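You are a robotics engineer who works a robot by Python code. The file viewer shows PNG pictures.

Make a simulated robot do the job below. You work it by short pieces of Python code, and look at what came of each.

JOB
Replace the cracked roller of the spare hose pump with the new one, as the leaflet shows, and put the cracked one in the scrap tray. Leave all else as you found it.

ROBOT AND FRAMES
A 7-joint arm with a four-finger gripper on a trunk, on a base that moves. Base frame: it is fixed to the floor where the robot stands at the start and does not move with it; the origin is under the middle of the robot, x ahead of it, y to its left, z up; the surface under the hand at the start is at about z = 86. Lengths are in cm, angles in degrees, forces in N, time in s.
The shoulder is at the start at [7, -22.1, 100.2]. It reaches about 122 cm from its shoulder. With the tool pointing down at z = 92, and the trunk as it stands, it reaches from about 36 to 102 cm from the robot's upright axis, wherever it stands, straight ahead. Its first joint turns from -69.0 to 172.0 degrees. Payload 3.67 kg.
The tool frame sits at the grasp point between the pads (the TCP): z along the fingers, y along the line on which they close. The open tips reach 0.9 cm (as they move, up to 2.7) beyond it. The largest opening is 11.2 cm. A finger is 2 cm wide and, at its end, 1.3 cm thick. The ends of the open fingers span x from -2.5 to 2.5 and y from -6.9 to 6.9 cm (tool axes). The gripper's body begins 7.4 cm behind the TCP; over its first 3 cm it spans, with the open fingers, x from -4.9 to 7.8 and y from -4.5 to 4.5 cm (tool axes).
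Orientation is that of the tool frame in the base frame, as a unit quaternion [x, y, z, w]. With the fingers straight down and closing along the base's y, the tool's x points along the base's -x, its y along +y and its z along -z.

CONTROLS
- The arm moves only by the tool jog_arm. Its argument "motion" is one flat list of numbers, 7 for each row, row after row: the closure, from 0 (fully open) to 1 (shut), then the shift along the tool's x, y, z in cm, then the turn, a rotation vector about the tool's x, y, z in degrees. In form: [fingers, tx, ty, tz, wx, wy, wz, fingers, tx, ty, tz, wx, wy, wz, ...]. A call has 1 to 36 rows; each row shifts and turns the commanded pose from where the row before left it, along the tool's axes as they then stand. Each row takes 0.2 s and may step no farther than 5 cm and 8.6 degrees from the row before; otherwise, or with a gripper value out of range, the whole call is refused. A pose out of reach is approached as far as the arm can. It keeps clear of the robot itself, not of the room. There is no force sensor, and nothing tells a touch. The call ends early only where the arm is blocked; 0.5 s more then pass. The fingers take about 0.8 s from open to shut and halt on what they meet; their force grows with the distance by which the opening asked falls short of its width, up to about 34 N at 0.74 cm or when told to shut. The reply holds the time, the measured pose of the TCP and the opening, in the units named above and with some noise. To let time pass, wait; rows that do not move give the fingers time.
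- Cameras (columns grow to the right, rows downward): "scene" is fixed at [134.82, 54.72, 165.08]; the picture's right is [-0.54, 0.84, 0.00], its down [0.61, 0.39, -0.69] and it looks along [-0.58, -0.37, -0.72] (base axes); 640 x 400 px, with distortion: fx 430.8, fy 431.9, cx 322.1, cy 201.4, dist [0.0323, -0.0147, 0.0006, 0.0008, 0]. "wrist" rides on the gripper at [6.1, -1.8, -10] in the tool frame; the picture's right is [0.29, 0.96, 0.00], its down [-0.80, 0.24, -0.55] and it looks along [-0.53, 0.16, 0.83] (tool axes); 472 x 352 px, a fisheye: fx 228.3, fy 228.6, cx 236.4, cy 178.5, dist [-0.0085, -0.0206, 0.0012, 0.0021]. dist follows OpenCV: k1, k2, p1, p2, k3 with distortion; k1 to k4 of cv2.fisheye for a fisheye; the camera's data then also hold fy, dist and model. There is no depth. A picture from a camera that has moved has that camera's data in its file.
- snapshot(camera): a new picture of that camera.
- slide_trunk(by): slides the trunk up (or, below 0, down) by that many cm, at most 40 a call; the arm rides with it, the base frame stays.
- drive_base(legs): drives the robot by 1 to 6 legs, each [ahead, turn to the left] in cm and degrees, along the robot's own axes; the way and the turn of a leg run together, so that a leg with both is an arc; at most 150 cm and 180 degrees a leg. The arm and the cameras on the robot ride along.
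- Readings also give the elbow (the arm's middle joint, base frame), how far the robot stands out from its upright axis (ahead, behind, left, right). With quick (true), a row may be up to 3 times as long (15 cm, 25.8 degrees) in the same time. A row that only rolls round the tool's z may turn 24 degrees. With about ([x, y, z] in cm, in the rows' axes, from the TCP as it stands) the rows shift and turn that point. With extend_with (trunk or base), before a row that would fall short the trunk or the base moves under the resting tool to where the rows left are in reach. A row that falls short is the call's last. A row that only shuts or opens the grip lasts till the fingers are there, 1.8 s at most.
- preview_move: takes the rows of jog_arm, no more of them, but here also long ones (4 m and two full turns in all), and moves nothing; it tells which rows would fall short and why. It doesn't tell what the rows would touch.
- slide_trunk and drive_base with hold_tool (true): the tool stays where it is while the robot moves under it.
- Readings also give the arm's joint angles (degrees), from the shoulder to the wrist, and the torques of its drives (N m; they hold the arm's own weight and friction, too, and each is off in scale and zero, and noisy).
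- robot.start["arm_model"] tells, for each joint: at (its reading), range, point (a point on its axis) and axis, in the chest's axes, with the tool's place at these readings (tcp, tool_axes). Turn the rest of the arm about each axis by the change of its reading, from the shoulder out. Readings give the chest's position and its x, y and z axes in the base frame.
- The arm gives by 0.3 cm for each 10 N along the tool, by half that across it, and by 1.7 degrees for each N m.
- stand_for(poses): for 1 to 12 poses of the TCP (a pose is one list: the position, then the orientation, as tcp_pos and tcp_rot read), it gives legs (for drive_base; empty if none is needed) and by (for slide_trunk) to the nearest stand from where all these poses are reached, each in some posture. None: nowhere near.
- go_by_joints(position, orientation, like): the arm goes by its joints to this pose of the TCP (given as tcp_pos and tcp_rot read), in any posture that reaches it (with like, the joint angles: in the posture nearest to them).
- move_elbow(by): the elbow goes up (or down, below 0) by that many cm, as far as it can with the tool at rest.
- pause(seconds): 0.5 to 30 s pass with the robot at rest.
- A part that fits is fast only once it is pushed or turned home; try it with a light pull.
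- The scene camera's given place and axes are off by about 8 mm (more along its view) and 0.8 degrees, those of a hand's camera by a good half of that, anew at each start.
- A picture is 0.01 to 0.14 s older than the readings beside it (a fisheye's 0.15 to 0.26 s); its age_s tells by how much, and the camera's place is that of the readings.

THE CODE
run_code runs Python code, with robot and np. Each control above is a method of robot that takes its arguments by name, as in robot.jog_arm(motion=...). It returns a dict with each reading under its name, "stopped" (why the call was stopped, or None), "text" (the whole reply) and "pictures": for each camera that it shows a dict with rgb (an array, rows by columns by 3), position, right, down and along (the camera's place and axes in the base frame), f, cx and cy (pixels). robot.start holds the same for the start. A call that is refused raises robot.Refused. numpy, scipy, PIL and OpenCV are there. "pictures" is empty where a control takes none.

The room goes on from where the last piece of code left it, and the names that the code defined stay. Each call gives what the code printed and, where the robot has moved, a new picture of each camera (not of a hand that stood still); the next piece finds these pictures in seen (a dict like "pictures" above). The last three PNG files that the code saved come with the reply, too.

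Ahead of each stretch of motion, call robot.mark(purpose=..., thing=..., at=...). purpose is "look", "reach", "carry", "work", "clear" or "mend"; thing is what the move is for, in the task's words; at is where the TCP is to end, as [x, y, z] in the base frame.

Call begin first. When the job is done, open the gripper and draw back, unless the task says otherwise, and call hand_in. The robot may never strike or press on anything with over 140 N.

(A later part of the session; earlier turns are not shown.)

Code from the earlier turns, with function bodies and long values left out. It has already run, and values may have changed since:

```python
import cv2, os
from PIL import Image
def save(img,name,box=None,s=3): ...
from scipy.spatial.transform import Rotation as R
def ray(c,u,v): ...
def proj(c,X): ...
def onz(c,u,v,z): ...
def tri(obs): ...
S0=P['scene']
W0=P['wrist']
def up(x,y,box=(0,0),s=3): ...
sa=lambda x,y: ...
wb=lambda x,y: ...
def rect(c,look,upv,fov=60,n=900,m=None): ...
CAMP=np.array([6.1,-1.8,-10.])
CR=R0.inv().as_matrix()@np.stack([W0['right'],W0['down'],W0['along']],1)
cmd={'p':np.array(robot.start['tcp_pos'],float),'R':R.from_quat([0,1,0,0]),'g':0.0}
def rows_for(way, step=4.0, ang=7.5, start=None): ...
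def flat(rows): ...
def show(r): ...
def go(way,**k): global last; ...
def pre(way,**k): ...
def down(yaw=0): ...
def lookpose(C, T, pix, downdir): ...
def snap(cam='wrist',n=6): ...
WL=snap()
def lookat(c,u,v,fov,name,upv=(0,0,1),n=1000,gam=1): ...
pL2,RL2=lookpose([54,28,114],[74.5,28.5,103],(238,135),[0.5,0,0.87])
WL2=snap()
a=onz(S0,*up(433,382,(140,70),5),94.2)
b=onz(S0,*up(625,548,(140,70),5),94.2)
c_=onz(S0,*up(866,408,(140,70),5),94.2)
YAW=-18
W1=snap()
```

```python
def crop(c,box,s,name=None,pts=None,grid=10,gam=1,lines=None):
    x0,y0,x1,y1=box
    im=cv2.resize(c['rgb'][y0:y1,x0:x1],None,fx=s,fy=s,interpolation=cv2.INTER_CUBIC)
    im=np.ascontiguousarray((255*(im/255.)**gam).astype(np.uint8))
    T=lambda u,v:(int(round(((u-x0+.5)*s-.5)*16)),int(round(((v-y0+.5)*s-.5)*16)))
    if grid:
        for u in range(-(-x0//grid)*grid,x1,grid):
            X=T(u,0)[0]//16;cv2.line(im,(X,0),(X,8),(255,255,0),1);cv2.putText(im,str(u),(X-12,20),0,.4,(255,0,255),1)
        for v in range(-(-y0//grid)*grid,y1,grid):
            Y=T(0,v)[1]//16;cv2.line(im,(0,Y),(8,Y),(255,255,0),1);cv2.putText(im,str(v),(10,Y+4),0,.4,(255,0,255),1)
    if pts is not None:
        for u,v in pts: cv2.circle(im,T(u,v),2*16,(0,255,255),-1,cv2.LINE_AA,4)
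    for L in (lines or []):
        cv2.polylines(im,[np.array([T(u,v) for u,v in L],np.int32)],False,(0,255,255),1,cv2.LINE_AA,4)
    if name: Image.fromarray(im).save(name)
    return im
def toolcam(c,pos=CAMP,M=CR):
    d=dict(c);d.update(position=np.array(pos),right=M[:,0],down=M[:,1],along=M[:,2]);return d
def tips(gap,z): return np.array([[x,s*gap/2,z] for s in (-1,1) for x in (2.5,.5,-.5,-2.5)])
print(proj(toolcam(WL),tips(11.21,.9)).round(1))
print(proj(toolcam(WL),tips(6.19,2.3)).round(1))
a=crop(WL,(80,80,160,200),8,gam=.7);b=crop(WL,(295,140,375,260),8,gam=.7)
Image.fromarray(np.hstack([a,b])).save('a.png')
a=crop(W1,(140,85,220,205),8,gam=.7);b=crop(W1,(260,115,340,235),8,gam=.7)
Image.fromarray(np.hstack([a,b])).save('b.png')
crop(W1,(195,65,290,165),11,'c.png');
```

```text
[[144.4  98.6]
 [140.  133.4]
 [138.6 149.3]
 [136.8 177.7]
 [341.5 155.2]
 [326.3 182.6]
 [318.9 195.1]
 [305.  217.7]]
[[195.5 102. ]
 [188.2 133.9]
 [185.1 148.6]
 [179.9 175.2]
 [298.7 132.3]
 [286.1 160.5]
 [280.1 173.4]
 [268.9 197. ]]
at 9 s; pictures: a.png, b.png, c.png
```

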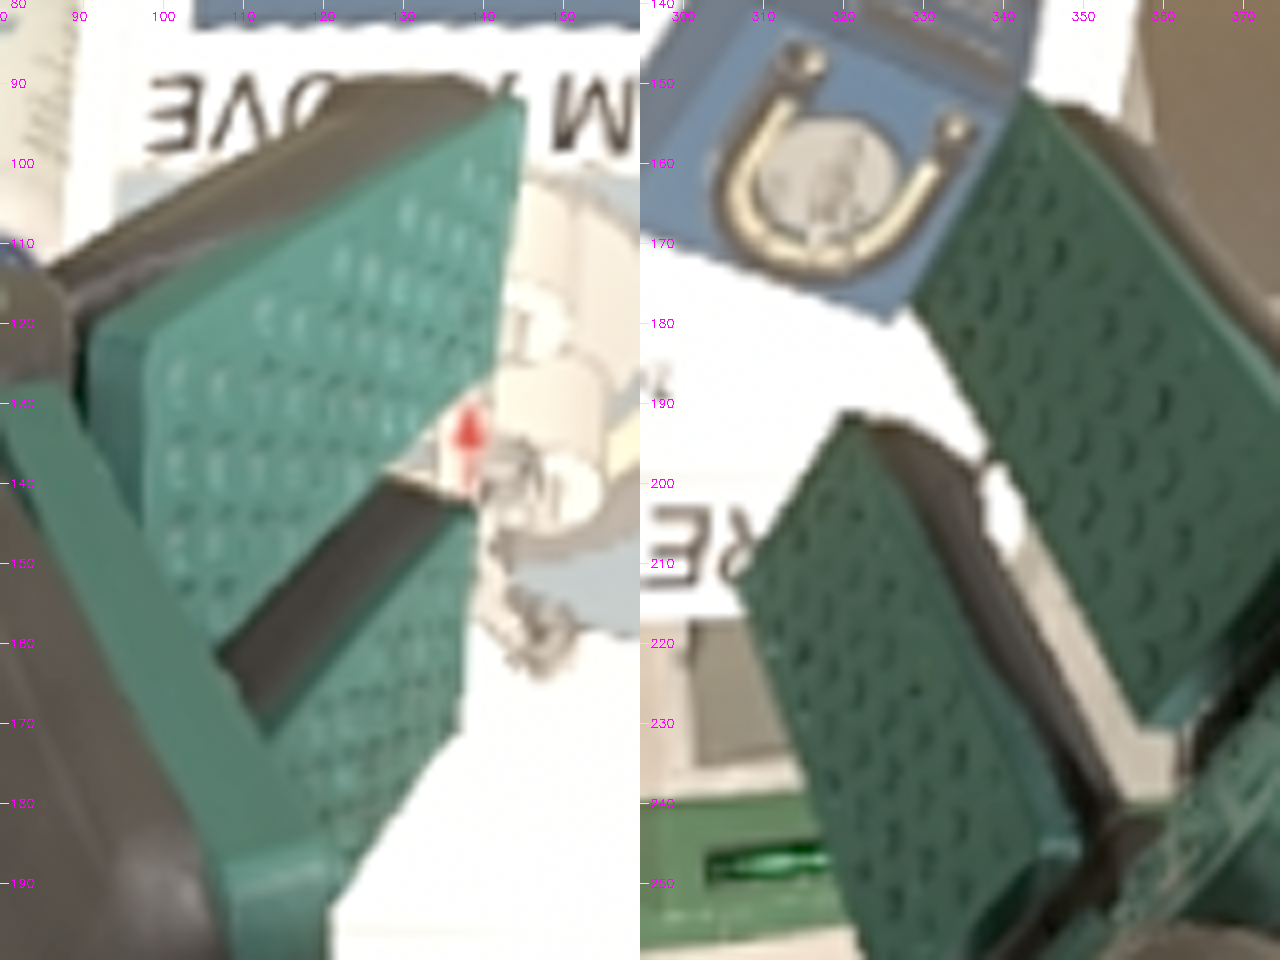

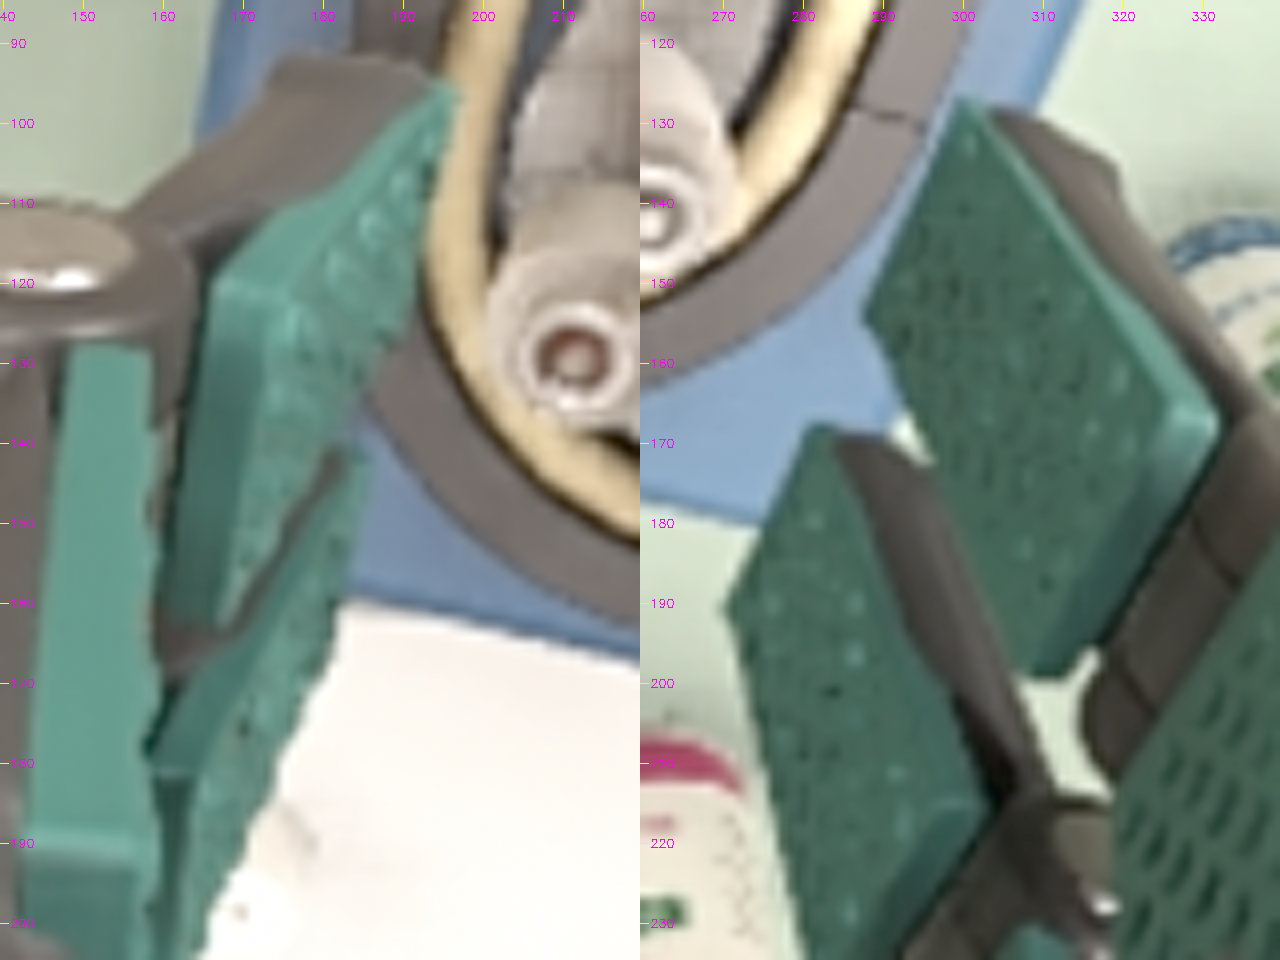

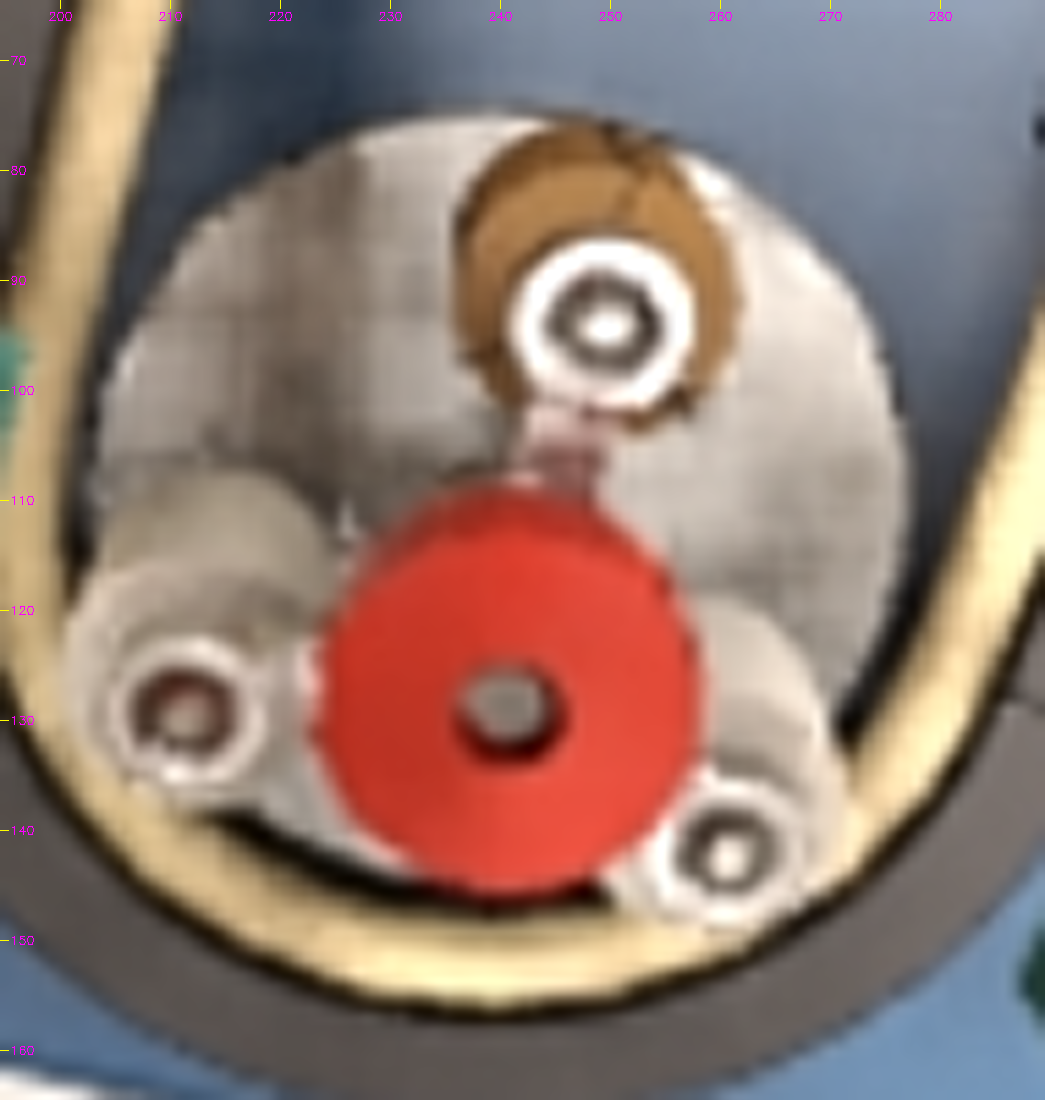

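```python
S1=snap('scene')
crop(W1,(0,0,290,230),4,'a.png',grid=20,gam=1.5)
crop(WL2,(0,0,170,170),6,'b.png',grid=20)
crop(W0,(40,5,330,255),4,'c.png',grid=20,gam=1.5);
```

```text
at 9 s; pictures: a.png, b.png, c.png
```

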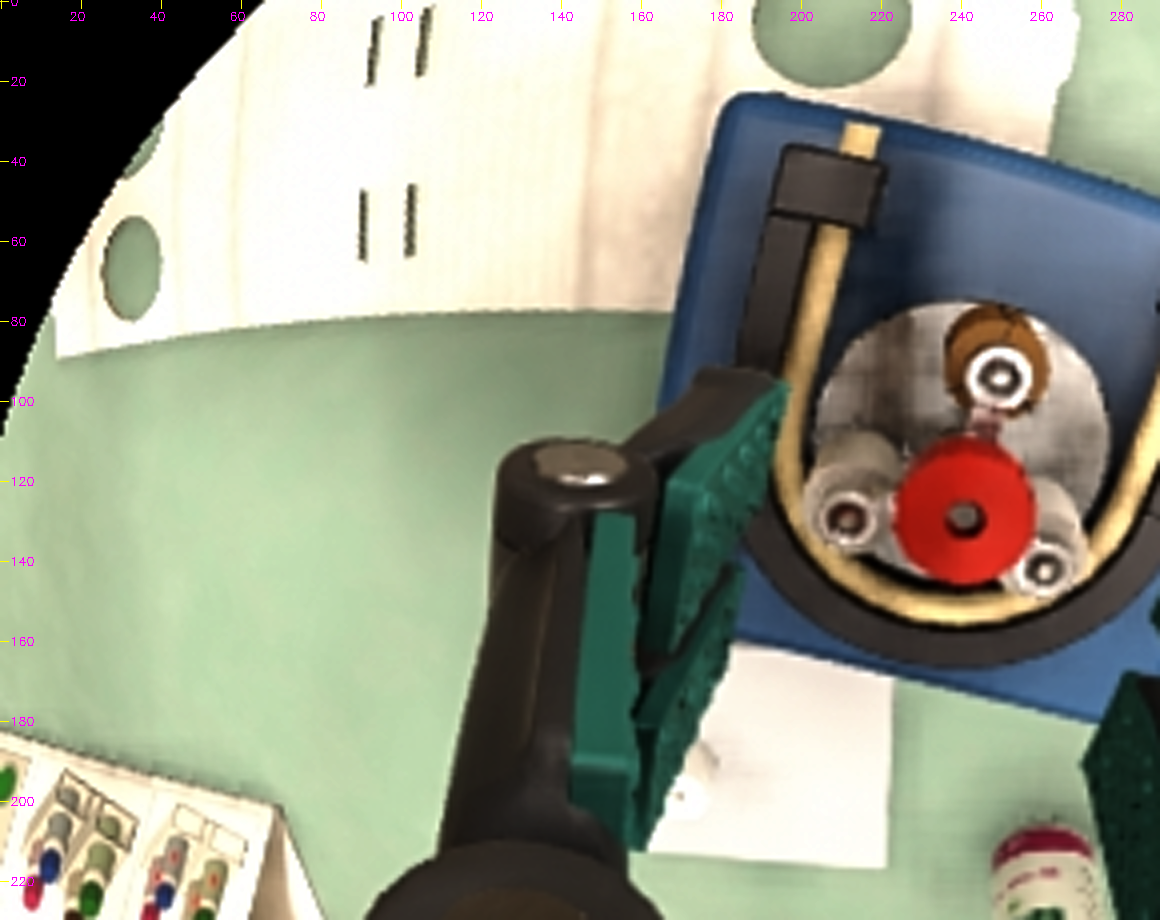

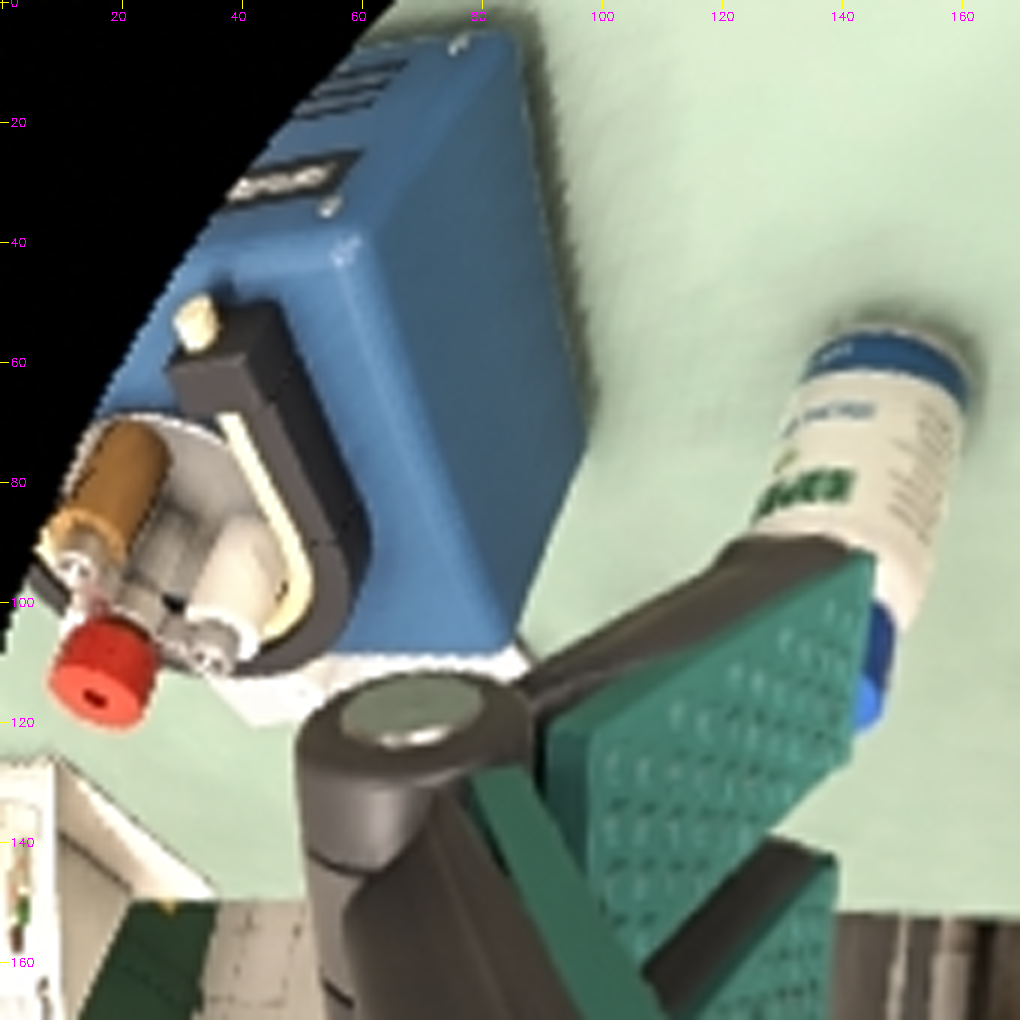

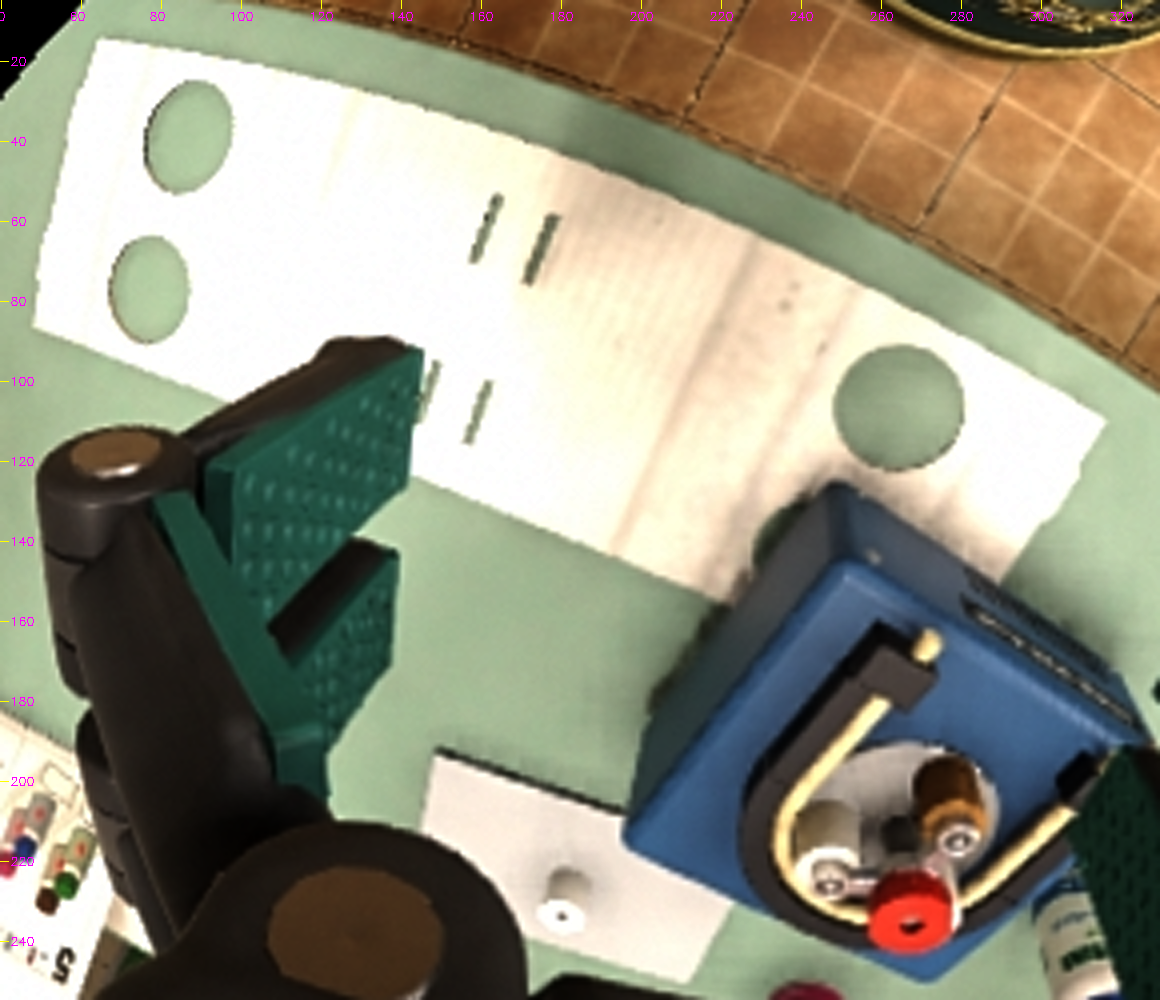

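```python
crop(S1,(235,115,315,175),14,'a.png')
crop(W0,(220,170,310,250),12,'b.png')
crop(WL2,(0,55,70,135),12,'c.png');
```

```text
at 9 s; pictures: a.png, b.png, c.png
```

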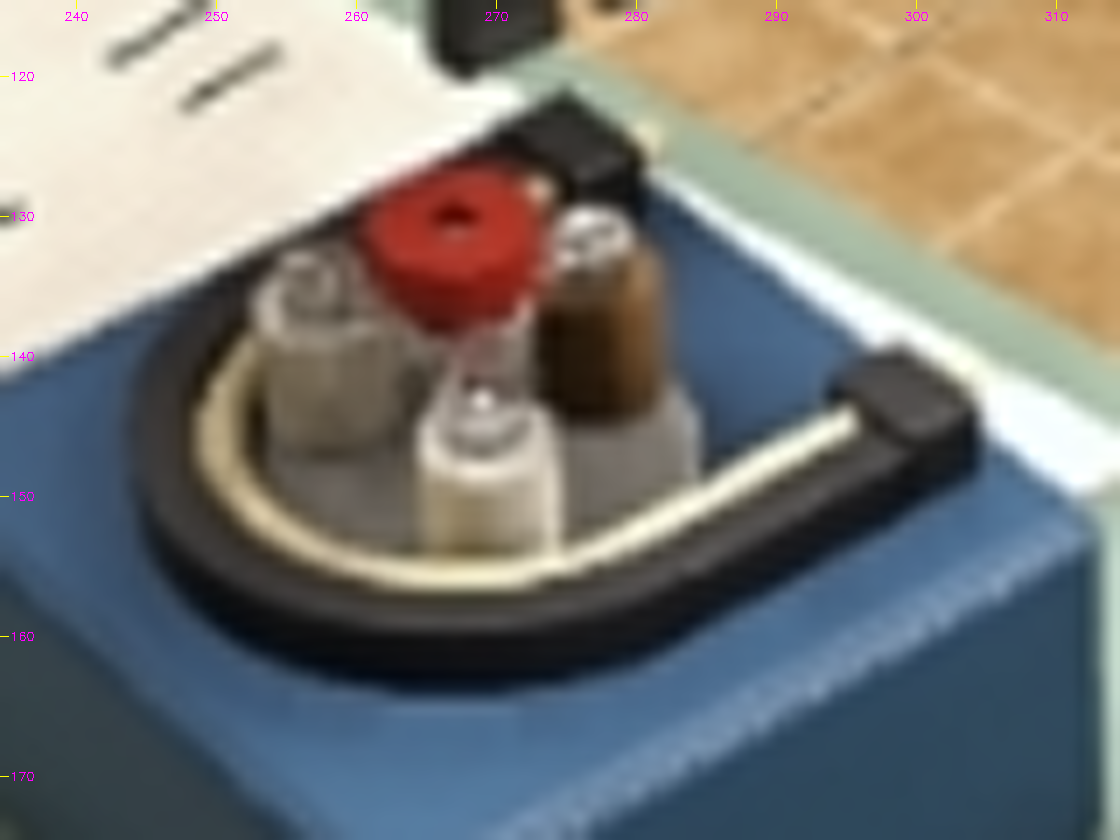

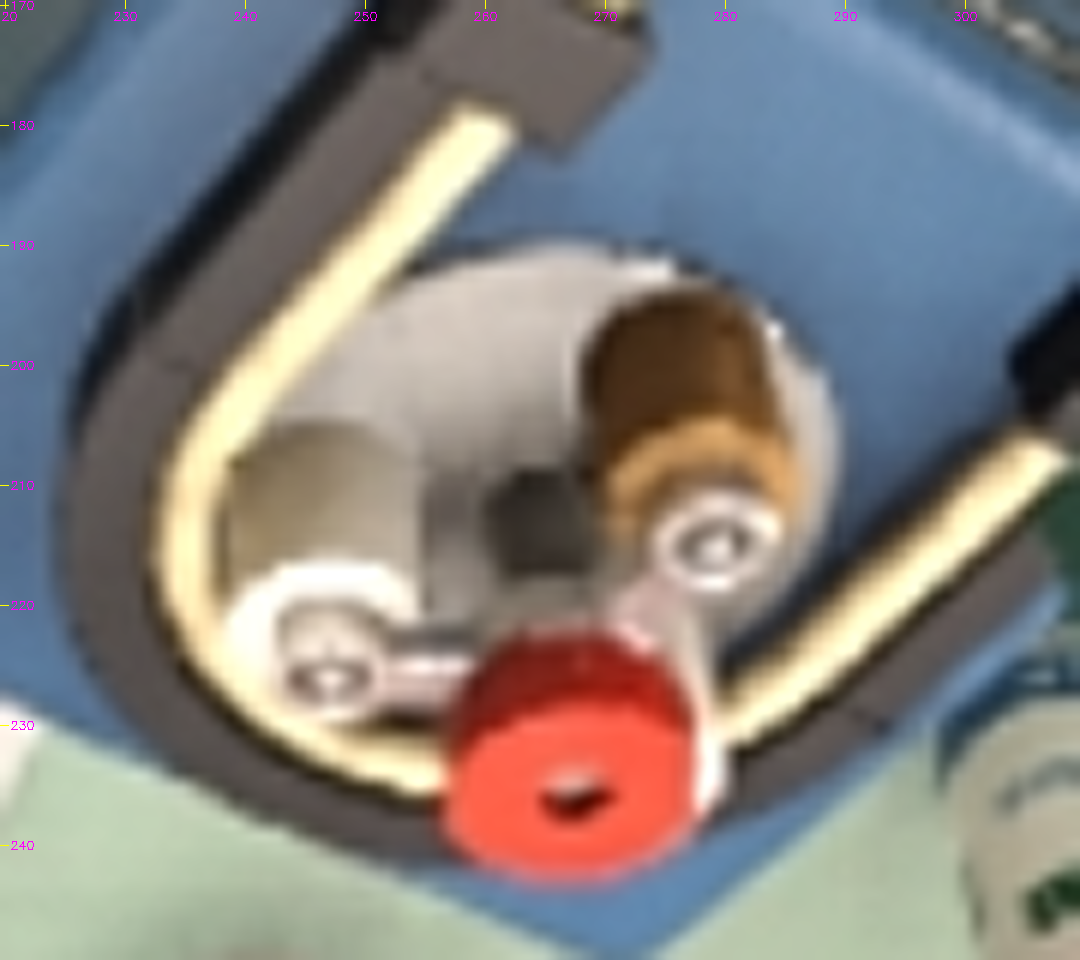

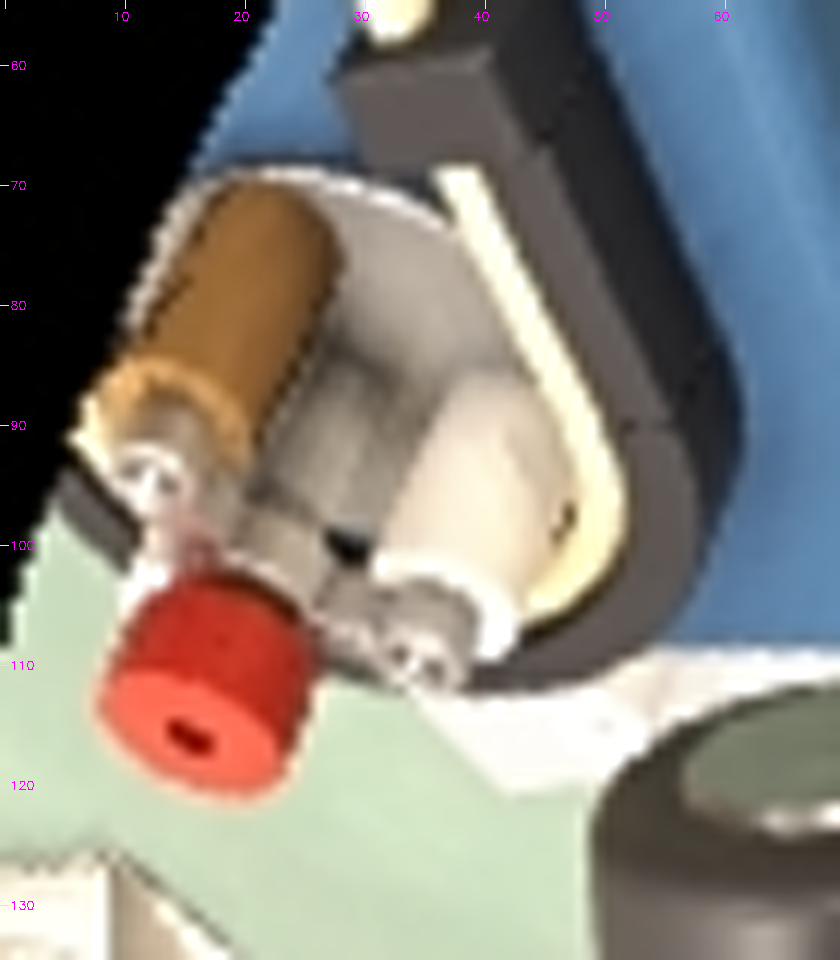

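```python
from scipy.optimize import least_squares
V={'W0':W0,'W1':W1,'WL2':WL2,'S':S1}
OBS=[]
def add(view,box,s,**k):
    for n,(x,y) in k.items(): OBS.append((view,n,*up(x,y,box,s)))
add('W1',(0,0),4,sA=(374,51),sB=(424,41),sC=(363,226),sD=(411,220),c2=(132,268),pc=(57,358),mat3=(887,867),new=(681,796),oc=(277,806),cl1=(872,231),cl2=(887,166))
add('W1',(195,65),11,cap=(511,712),pB=(605,322),pL=(184,716),pR=(727,850))
add('W0',(40,5),4,sA=(486,228),sB=(542,249),sC=(428,392),sD=(478,412),c2=(149,289),pc=(33,326),mat3=(690,983),new=(562,916),mat1=(436,752))
add('W0',(220,170),12,cl1=(562,160),cl2=(655,48),cap=(573,795),pB=(715,543),pL=(330,678))
add('WL2',(0,55),12,cap=(190,737),pB=(148,480),pR=(414,662),mat3=(510,797),oc=(105,853))
add('S',(235,115),14,cap=(455,220),pB=(590,236),pL=(312,280),pR=(482,402))
add('S',(140,70),5,sA=(532,237),sB=(558,253),sC=(439,294),sD=(464,310),c2=(273,194),pc=(152,175),mat3=(305,770),new=(264,577),mat1=(247,482))
add('S',(0,0),2,oc=(214,326))
FING=[(11.21,[(145.1,92.0),(141.0,126.8),(139.1,143.0),(137.1,171.4),(342.3,150.8),(328.1,177.0),(319.9,191.0),(306.4,212.0)]),
      (6.19,[(196.8,95.5),(189.5,126.4),(186.0,141.4),(181.4,167.0),(299.3,126.8),(287.3,153.9),(280.8,167.6),(269.8,190.1)])]
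CRn=R.from_matrix(CR).as_matrix()
def toolpose(c):
    M=np.stack([c['right'],c['down'],c['along']],1);Rt=R.from_matrix(M@CRn.T)
    return c['position']-Rt.apply(CAMP),Rt
def fixcam(c,cw=None,cs=None,dp=np.zeros(6)):
    cw=CW if cw is None else cw; cs=CS if cs is None else cs
    d=dict(c)
    if c['model']=='fisheye':
        p,Rt=toolpose(c);p=p+dp[:3];Rt=R.from_rotvec(np.radians(dp[3:]))*Rt
        M=Rt.as_matrix()@R.from_rotvec(np.radians(cw[3:])).as_matrix()@CRn;pos=p+Rt.apply(CAMP+cw[:3])
    else:
        M=R.from_rotvec(np.radians(cs[3:])).as_matrix()@np.stack([c['right'],c['down'],c['along']],1);pos=c['position']+cs[:3]
    d.update(position=pos,right=M[:,0],down=M[:,1],along=M[:,2]);return d
def tcam(cw=None,c=None):
    cw=CW if cw is None else cw
    return toolcam(c or W1,CAMP+cw[:3],R.from_rotvec(np.radians(cw[3:])).as_matrix()@CRn)
def BA(verbose=True):
    global CW,CS,PTS,DP,FZ
    names=sorted({o[1] for o in OBS});wv=[v for v in V if V[v]['model']=='fisheye'];nf=len(FING)
    X0=[tri([(V[o[0]],o[2],o[3]) for o in OBS if o[1]==n])[0] for n in names]
    def unpack(x):
        return x[:6],x[6:12],x[12:15],x[15:15+nf],x[15+nf:15+nf+6*len(wv)].reshape(-1,6),x[15+nf+6*len(wv):].reshape(-1,3)
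    def res(x):
        cw,cs,fx,fz,dp,X=unpack(x);out=[]
        C={v:fixcam(V[v],cw,cs,dp[wv.index(v)] if v in wv else np.zeros(6)) for v in V}
        for v,n,a,b in OBS: out+=list((proj(C[v],X[names.index(n)])[0]-[a,b])/.5)
        tc=tcam(cw)
        for (g,uv),z in zip(FING,fz):
            T=np.array([[xx,s*(g/2+fx[2]),z] for s in (-1,1) for xx in (fx[0],fx[1],-fx[1],-fx[0])])
            e=(proj(tc,T)-np.array(uv,float))/.6
            out+=list(np.nan_to_num(e).ravel())
        out+=list(cw[:3]/.3)+list(cw[3:]/.35)+list(cs[:3]/.6)+list(cs[3:]/.6)+[(fx[0]-2.48)/.05,(fx[1]-.52)/.05,fx[2]/.05,(fz[0]-.9)/.07]
        out+=list((dp/np.array([.04,.04,.04,.12,.12,.12])).ravel())
        return np.array(out)
    x0=np.r_[np.zeros(12),2.5,.5,0,[.9]+[2.3]*(nf-1),np.zeros(6*len(wv)),np.ravel(X0)]
    s=least_squares(res,x0,loss='soft_l1');CW,CS,fx,FZ,dp,X=unpack(s.x)
    PTS=dict(zip(names,X));DP=dict(zip(wv,dp))
    sd=np.sqrt(np.diag(np.linalg.inv(s.jac.T@s.jac)))
    print('cw',CW.round(2),'sd',sd[:6].round(2),'\ncs',CS.round(2),'fx',fx.round(2),'fz',FZ.round(2),'cost',s.cost)
    if verbose:
        for n in names: print(n,PTS[n].round(2))
        r=res(s.x)
        print([(o[0],o[1],(r[2*i:2*i+2]*.5).round(1).tolist()) for i,o in enumerate(OBS) if np.abs(r[2*i:2*i+2]).max()>1.6])
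        print((r[2*len(OBS):2*len(OBS)+16*nf]*.6).round(1));print({k:v.round(2) for k,v in DP.items()})
BA()
```

```text
cw [-0.25 -0.02 -0.17 -0.07 -0.29 -0.33] sd [0.06 0.05 0.11 0.19 0.28 0.12] 
cs [-0.   -0.73 -0.26  0.31 -0.   -0.44] fx [2.46 0.53 0.04] fz [0.88 2.46] cost 123.09540884887936
c2 [ 58.82 -40.12  85.99]
cap [ 70.11  -1.82 100.4 ]
cl1 [64.16 -3.86 96.5 ]
cl2 [62.55 -3.44 96.4 ]
mat1 [ 79.81 -22.22  86.46]
mat3 [93.3  -5.5  86.65]
new [ 86.56 -13.85  89.27]
oc [ 90.51 -42.17  85.95]
pB [67.38 -0.99 98.68]
pL [70.8  -4.58 98.57]
pR [72.12  0.11 98.65]
pc [ 61.33 -48.27  86.11]
sA [ 53.97 -23.5   86.27]
sB [ 54.37 -21.08  86.29]
sC [ 61.29 -24.69  86.18]
sD [ 61.66 -22.34  86.17]
[('WL2', 'mat3', [48.9, -5.5])]
[ 0.5  0.4 -0.2 -0.6 -0.   0.1 -0.1 -0.4  0.3 -0.1 -0.3  0.3  0.1 -0.4
 -0.1  0.6  0.1  0.2  0.  -0.1  0.1  0.2 -0.6  0.5 -0.1 -0.1 -0.2 -0.2
  0.  -0.3  0.2  0. ]
{'W0': array([-0.03,  0.03, -0.  ,  0.06,  0.02,  0.13]), 'W1': array([ 0.09, -0.03,  0.01, -0.07, -0.07, -0.03]), 'WL2': array([-0.01, -0.  , -0.  ,  0.01,  0.06, -0.  ])}
at 9 s; pictures: none, as the robot has not moved
```

```python
OBS=[o for o in OBS if not(o[0]=='WL2' and o[1]=='mat3')]
BA()
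cen=(PTS['pB']+PTS['pL']+PTS['pR'])/3;print(cen)
for k in('pB','pL','pR'):
    d=PTS[k]-cen;print(k,np.hypot(*d[:2]).round(2),np.degrees(np.arctan2(d[1],d[0])).round(1))
def circ(p,r,z,n=48):
    t=np.linspace(0,2*np.pi,n+1);return np.stack([p[0]+r*np.cos(t),p[1]+r*np.sin(t),z+0*t],1)
def FC(v): return fixcam(V[v],dp=DP.get(v,np.zeros(6)))
def model():
    L=[circ(PTS['cap'],1.4,100.4),circ(PTS['cap'],1.4,98.8)]
    for k in('pB','pL','pR'):
        L+=[circ(PTS[k],.68,98.62),circ(PTS[k],1.15,97.8),circ(PTS[k],1.15,95.0)]
    L+=[circ(cen,4.0,94.9)]
    return L
for v,box,s,n in(('W1',(195,65,290,165),10,'a.png'),('W0',(220,170,310,250),12,'b.png'),('WL2',(0,55,70,135),12,'c.png')):
    c=FC(v);crop(c,box,s,n,lines=[proj(c,l) for l in model()])
```

```text
cw [-0.24 -0.02 -0.16 -0.03 -0.35 -0.34] sd [0.06 0.05 0.1  0.18 0.28 0.12] 
cs [ 0.24 -0.51 -0.02  0.35  0.04 -0.39] fx [2.46 0.53 0.04] fz [0.88 2.46] cost 14.49699076023013
c2 [ 58.85 -40.16  85.98]
cap [ 70.09  -1.82 100.42]
cl1 [64.16 -3.86 96.5 ]
cl2 [62.55 -3.45 96.39]
mat1 [ 79.87 -22.24  86.42]
mat3 [93.45 -5.46 86.45]
new [ 86.63 -13.86  89.23]
oc [ 90.58 -42.27  85.95]
pB [67.37 -1.   98.7 ]
pL [70.8  -4.58 98.57]
pR [72.11  0.11 98.68]
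pc [ 61.37 -48.35  86.08]
sA [ 53.99 -23.51  86.28]
sB [ 54.38 -21.09  86.3 ]
sC [ 61.31 -24.71  86.17]
sD [ 61.68 -22.36  86.17]
[]
[ 0.5  0.4 -0.1 -0.6 -0.   0.  -0.1 -0.5  0.3 -0.  -0.4  0.4  0.  -0.4
 -0.1  0.7  0.1  0.2  0.  -0.2  0.1  0.2 -0.6  0.4 -0.  -0.1 -0.2 -0.2
  0.  -0.3  0.1  0.1]
{'W0': array([-0.03,  0.04, -0.  ,  0.05,  0.05,  0.14]), 'W1': array([ 0.08, -0.02,  0.01, -0.05, -0.05,  0.01]), 'WL2': array([-0.01, -0.  , -0.  , -0.  ,  0.01, -0.04])}
[70.09256694 -1.82080729 98.65097922]
pB 2.85 163.1
pL 2.84 -75.6
pR 2.79 43.7
at 9 s; pictures: a.png, b.png, c.png
```

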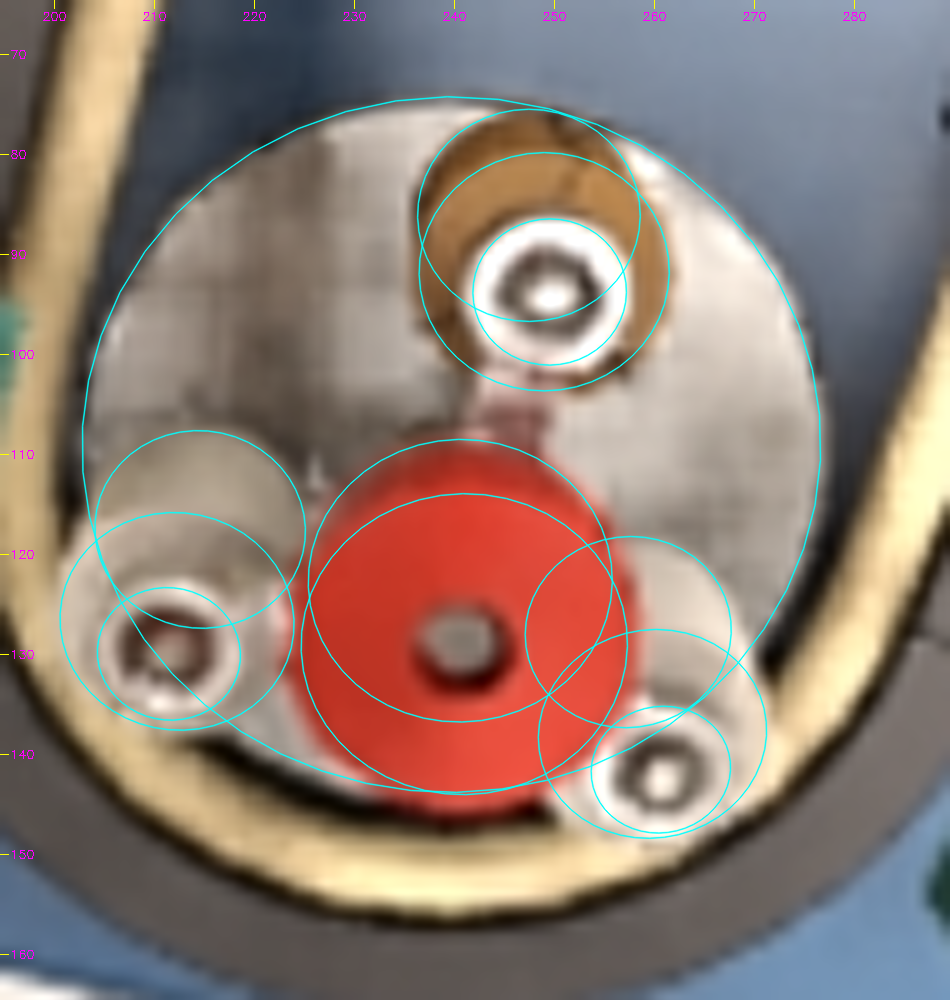

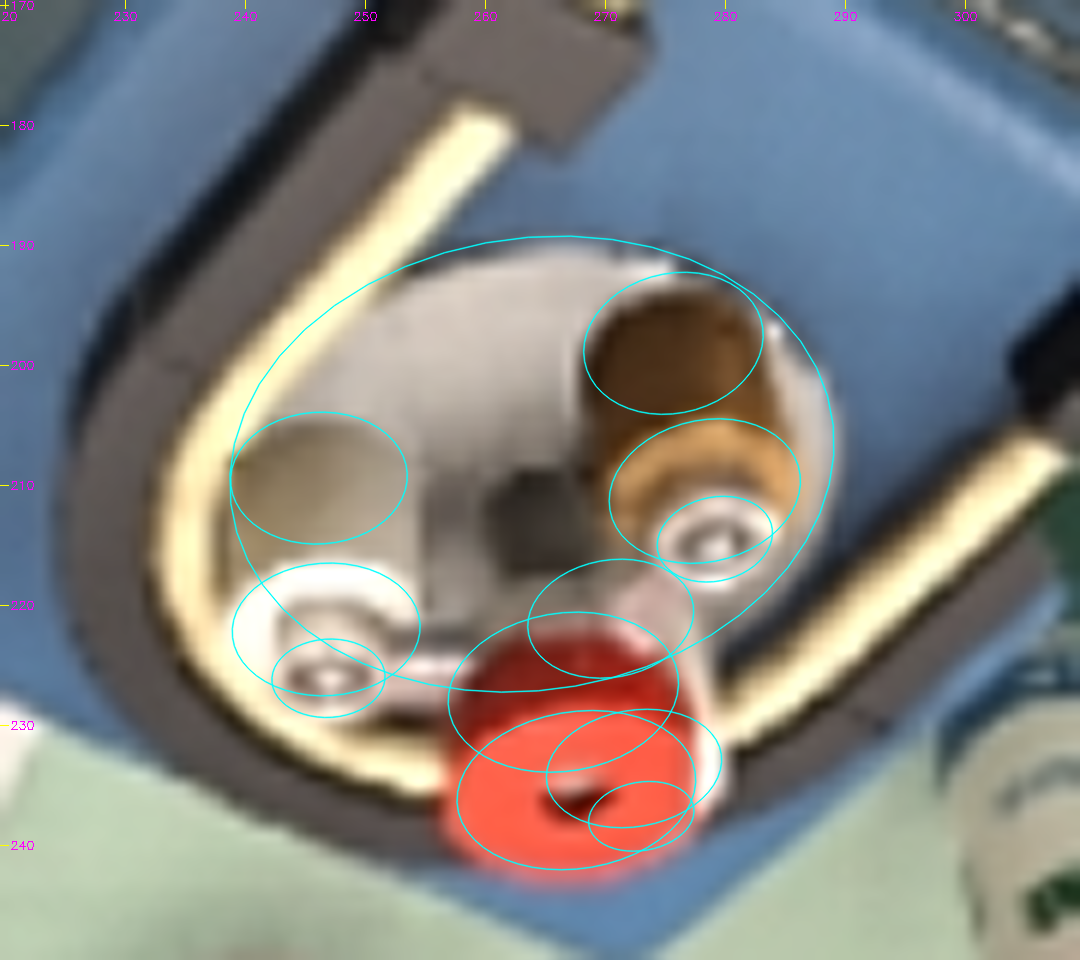

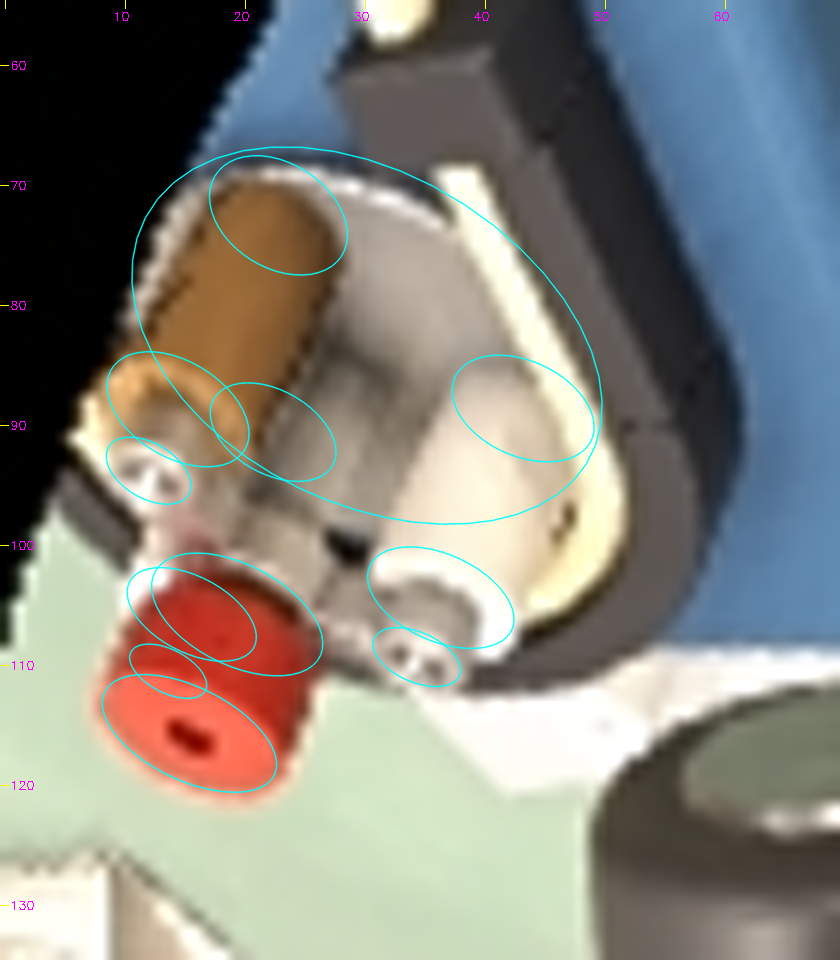

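```python
YAW=-16.3
CEN=np.array([70.09,-1.82])
def tipz(gap): return 2.7-5.7+np.sqrt(5.7**2-(gap/2-1.44)**2)
def G(gap): return 1-gap/11.21
robot.mark(purpose='reach',thing='red cap',at=[70.1,-1.8,101.8])
r=go([([*CEN,104.5],down(YAW),G(4.6),2.5),([*CEN,101.85],None,None,1.4)])
def state(n=8):
    rs=[robot.snapshot(camera='wrist') for _ in range(n)]
    ps=[r['pictures']['wrist'] for r in rs]
    c=dict(ps[-1]);c['rgb']=np.mean([p['rgb'].astype(np.float32) for p in ps],0).round().astype(np.uint8)
    for k in ('position','right','down','along'): c[k]=np.mean([p[k] for p in ps],0)
    if 'tcp_pos' in rs[0]:
        c['tcp']=np.mean([r['tcp_pos'] for r in rs],0);c['sd']=np.std([r['tcp_pos'] for r in rs],0)
        c['tq']=np.mean([r['joint torques'] for r in rs],0);c['gap']=np.mean([r['finger_gap'] for r in rs]);c['q']=np.mean([r['joint angles'] for r in rs],0)
    p,Rt=toolpose(c);c['p']=p;c['Rt']=Rt
    print('pose',p.round(2),c.get('tcp',np.zeros(3)).round(2),'sd',c.get('sd',np.zeros(3)).round(2),'rot err',np.degrees((Rt*cmd['R'].inv()).as_rotvec()).round(2),'gap',np.round(c.get('gap',0),2),'tq',np.round(c.get('tq',0),2))
    return c
W2=state();c=fixcam(W2)
crop(c,(180,90,310,220),8,'a.png',lines=[proj(c,l) for l in [circ(CEN,1.5,100.45),circ(CEN,.37,100.45)]+[circ(PTS[k],.7,98.65) for k in('pB','pL','pR')]]);
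crop(c,(180,90,310,220),8,'b.png');
```

```text
t 10.5 stop None tcp [70.07, -1.87, 101.84] rot [0.143, 0.99, -0.001, -0.001] gap 4.63
 err [-0.02 -0.05 -0.01] [-0.1   0.13 -0.14] q [122.9, 28.8, 73.9, 99.2, -61.7, -86.9, 81.9] tq [40.29, -2.62, 18.31, -5.77, -0.11, 0.29, 0.09] elb [47.16, -43.89, 125.09]
pose [ 70.11  -1.77 101.99] [0. 0. 0.] sd [0. 0. 0.] rot err [-0.05 -0.06 -0.22] gap 0 tq 0
at 11 s; pictures: scene, wrist, a.png, b.png
```

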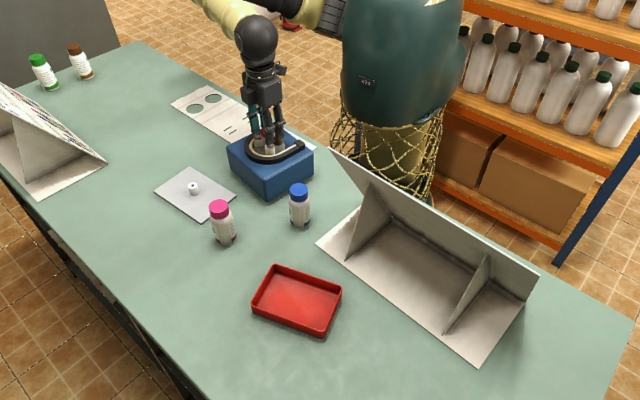

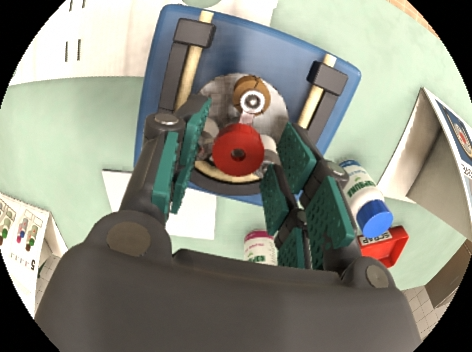

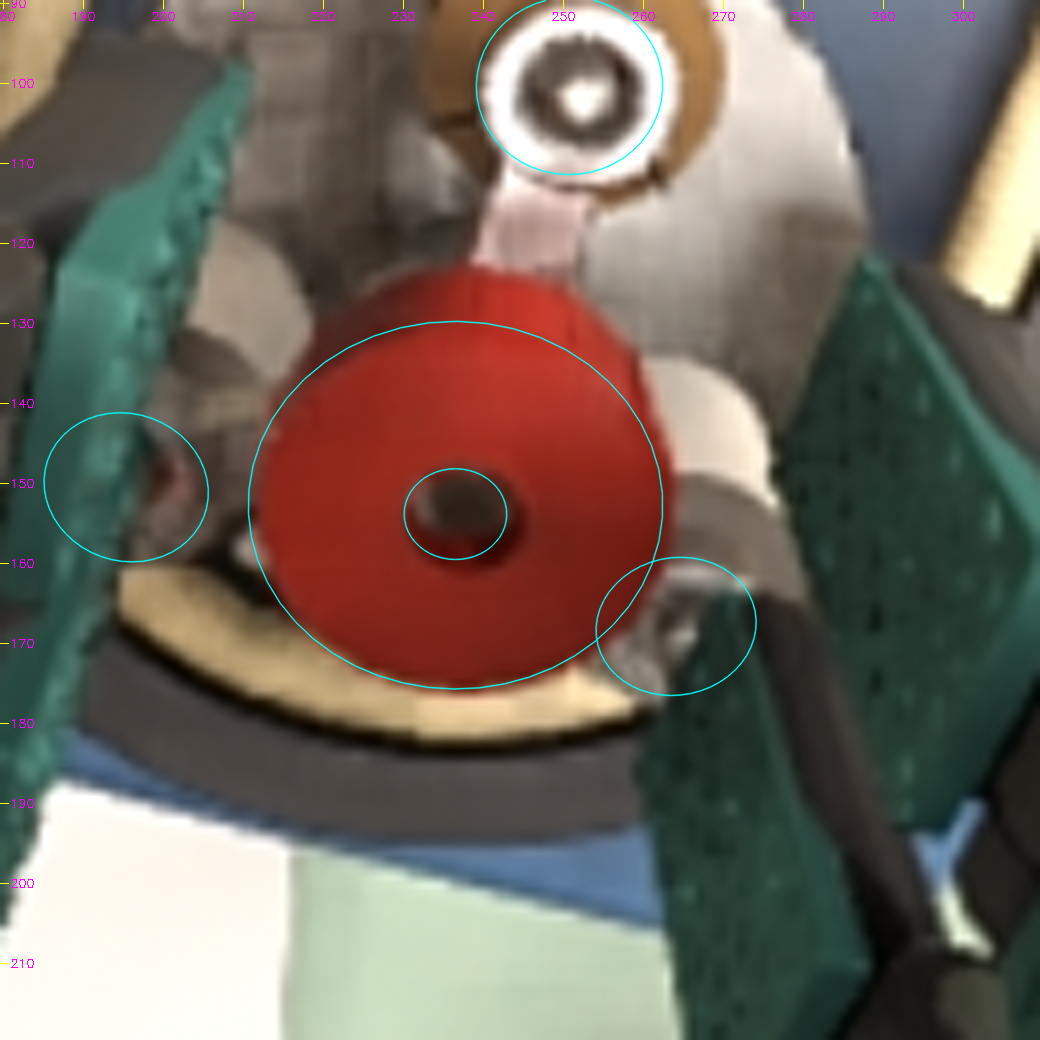

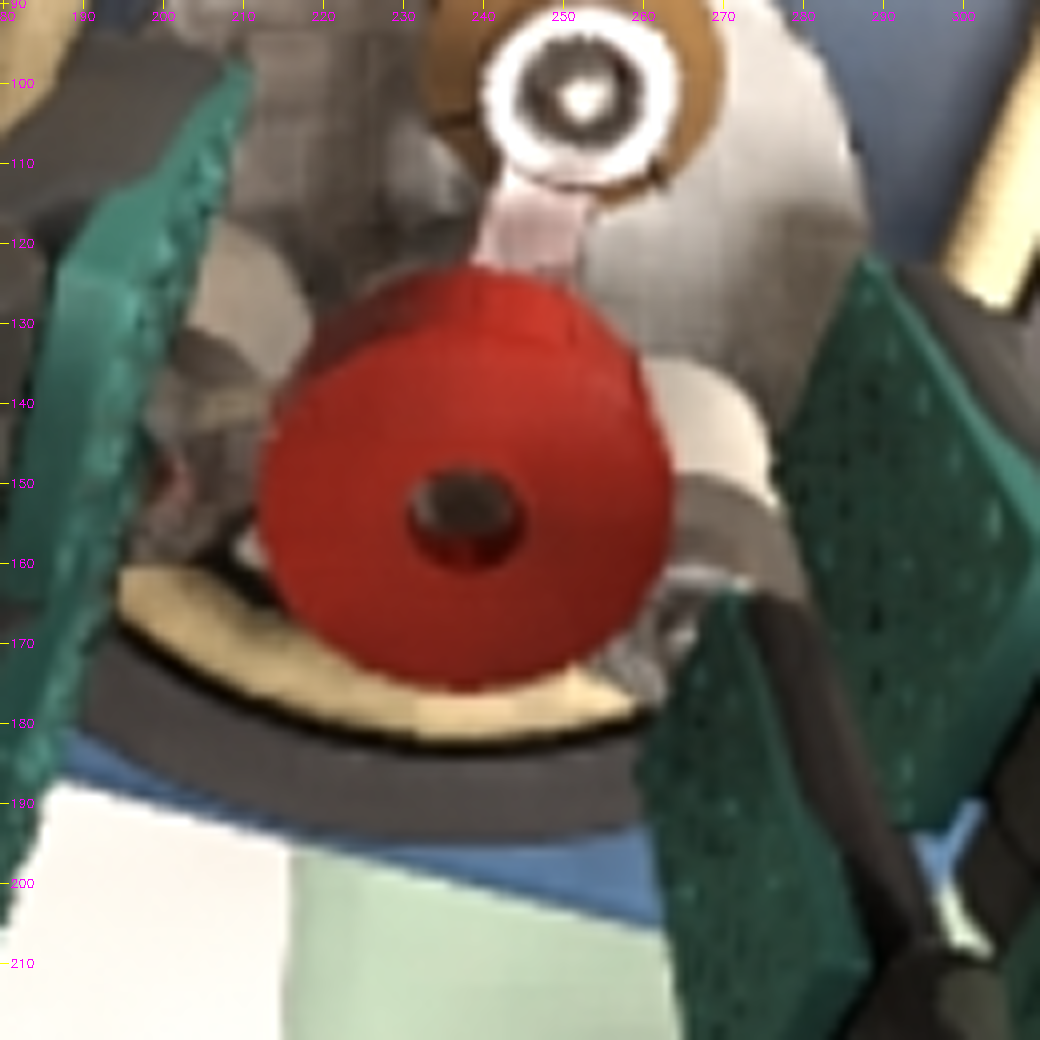

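```python
rs=[robot.snapshot(camera='wrist') for _ in range(5)]
print(rs[0].keys(),rs[0]['text'])
for r in rs:
    p,Rt=toolpose(r['pictures']['wrist']);print(p.round(3),np.degrees((Rt*cmd['R'].inv()).as_rotvec()).round(2),r['pictures']['wrist']['position'])
V['W2']=W2
add('W2',(180,90),8,cap=(466,518),pB=(581,93))
crop(W2,(0,0,300,260),4,'a.png',grid=20,gam=1.5)
a=crop(W2,(160,85,240,205),8,gam=.7);b=crop(W2,(250,110,330,230),8,gam=.7)
Image.fromarray(np.hstack([a,b])).save('b.png')
```

```text
dict_keys(['stopped', 'text', 'taken', 'pictures']) taken
[ 70.111  -1.766 101.987] [-0.05 -0.06 -0.22] [ 63.74  -1.75 111.98]
[ 70.111  -1.766 101.987] [-0.05 -0.06 -0.22] [ 63.74  -1.75 111.98]
[ 70.111  -1.766 101.987] [-0.05 -0.06 -0.22] [ 63.74  -1.75 111.98]
[ 70.111  -1.766 101.987] [-0.05 -0.06 -0.22] [ 63.74  -1.75 111.98]
[ 70.111  -1.766 101.987] [-0.05 -0.06 -0.22] [ 63.74  -1.75 111.98]
at 11 s; pictures: a.png, b.png
```

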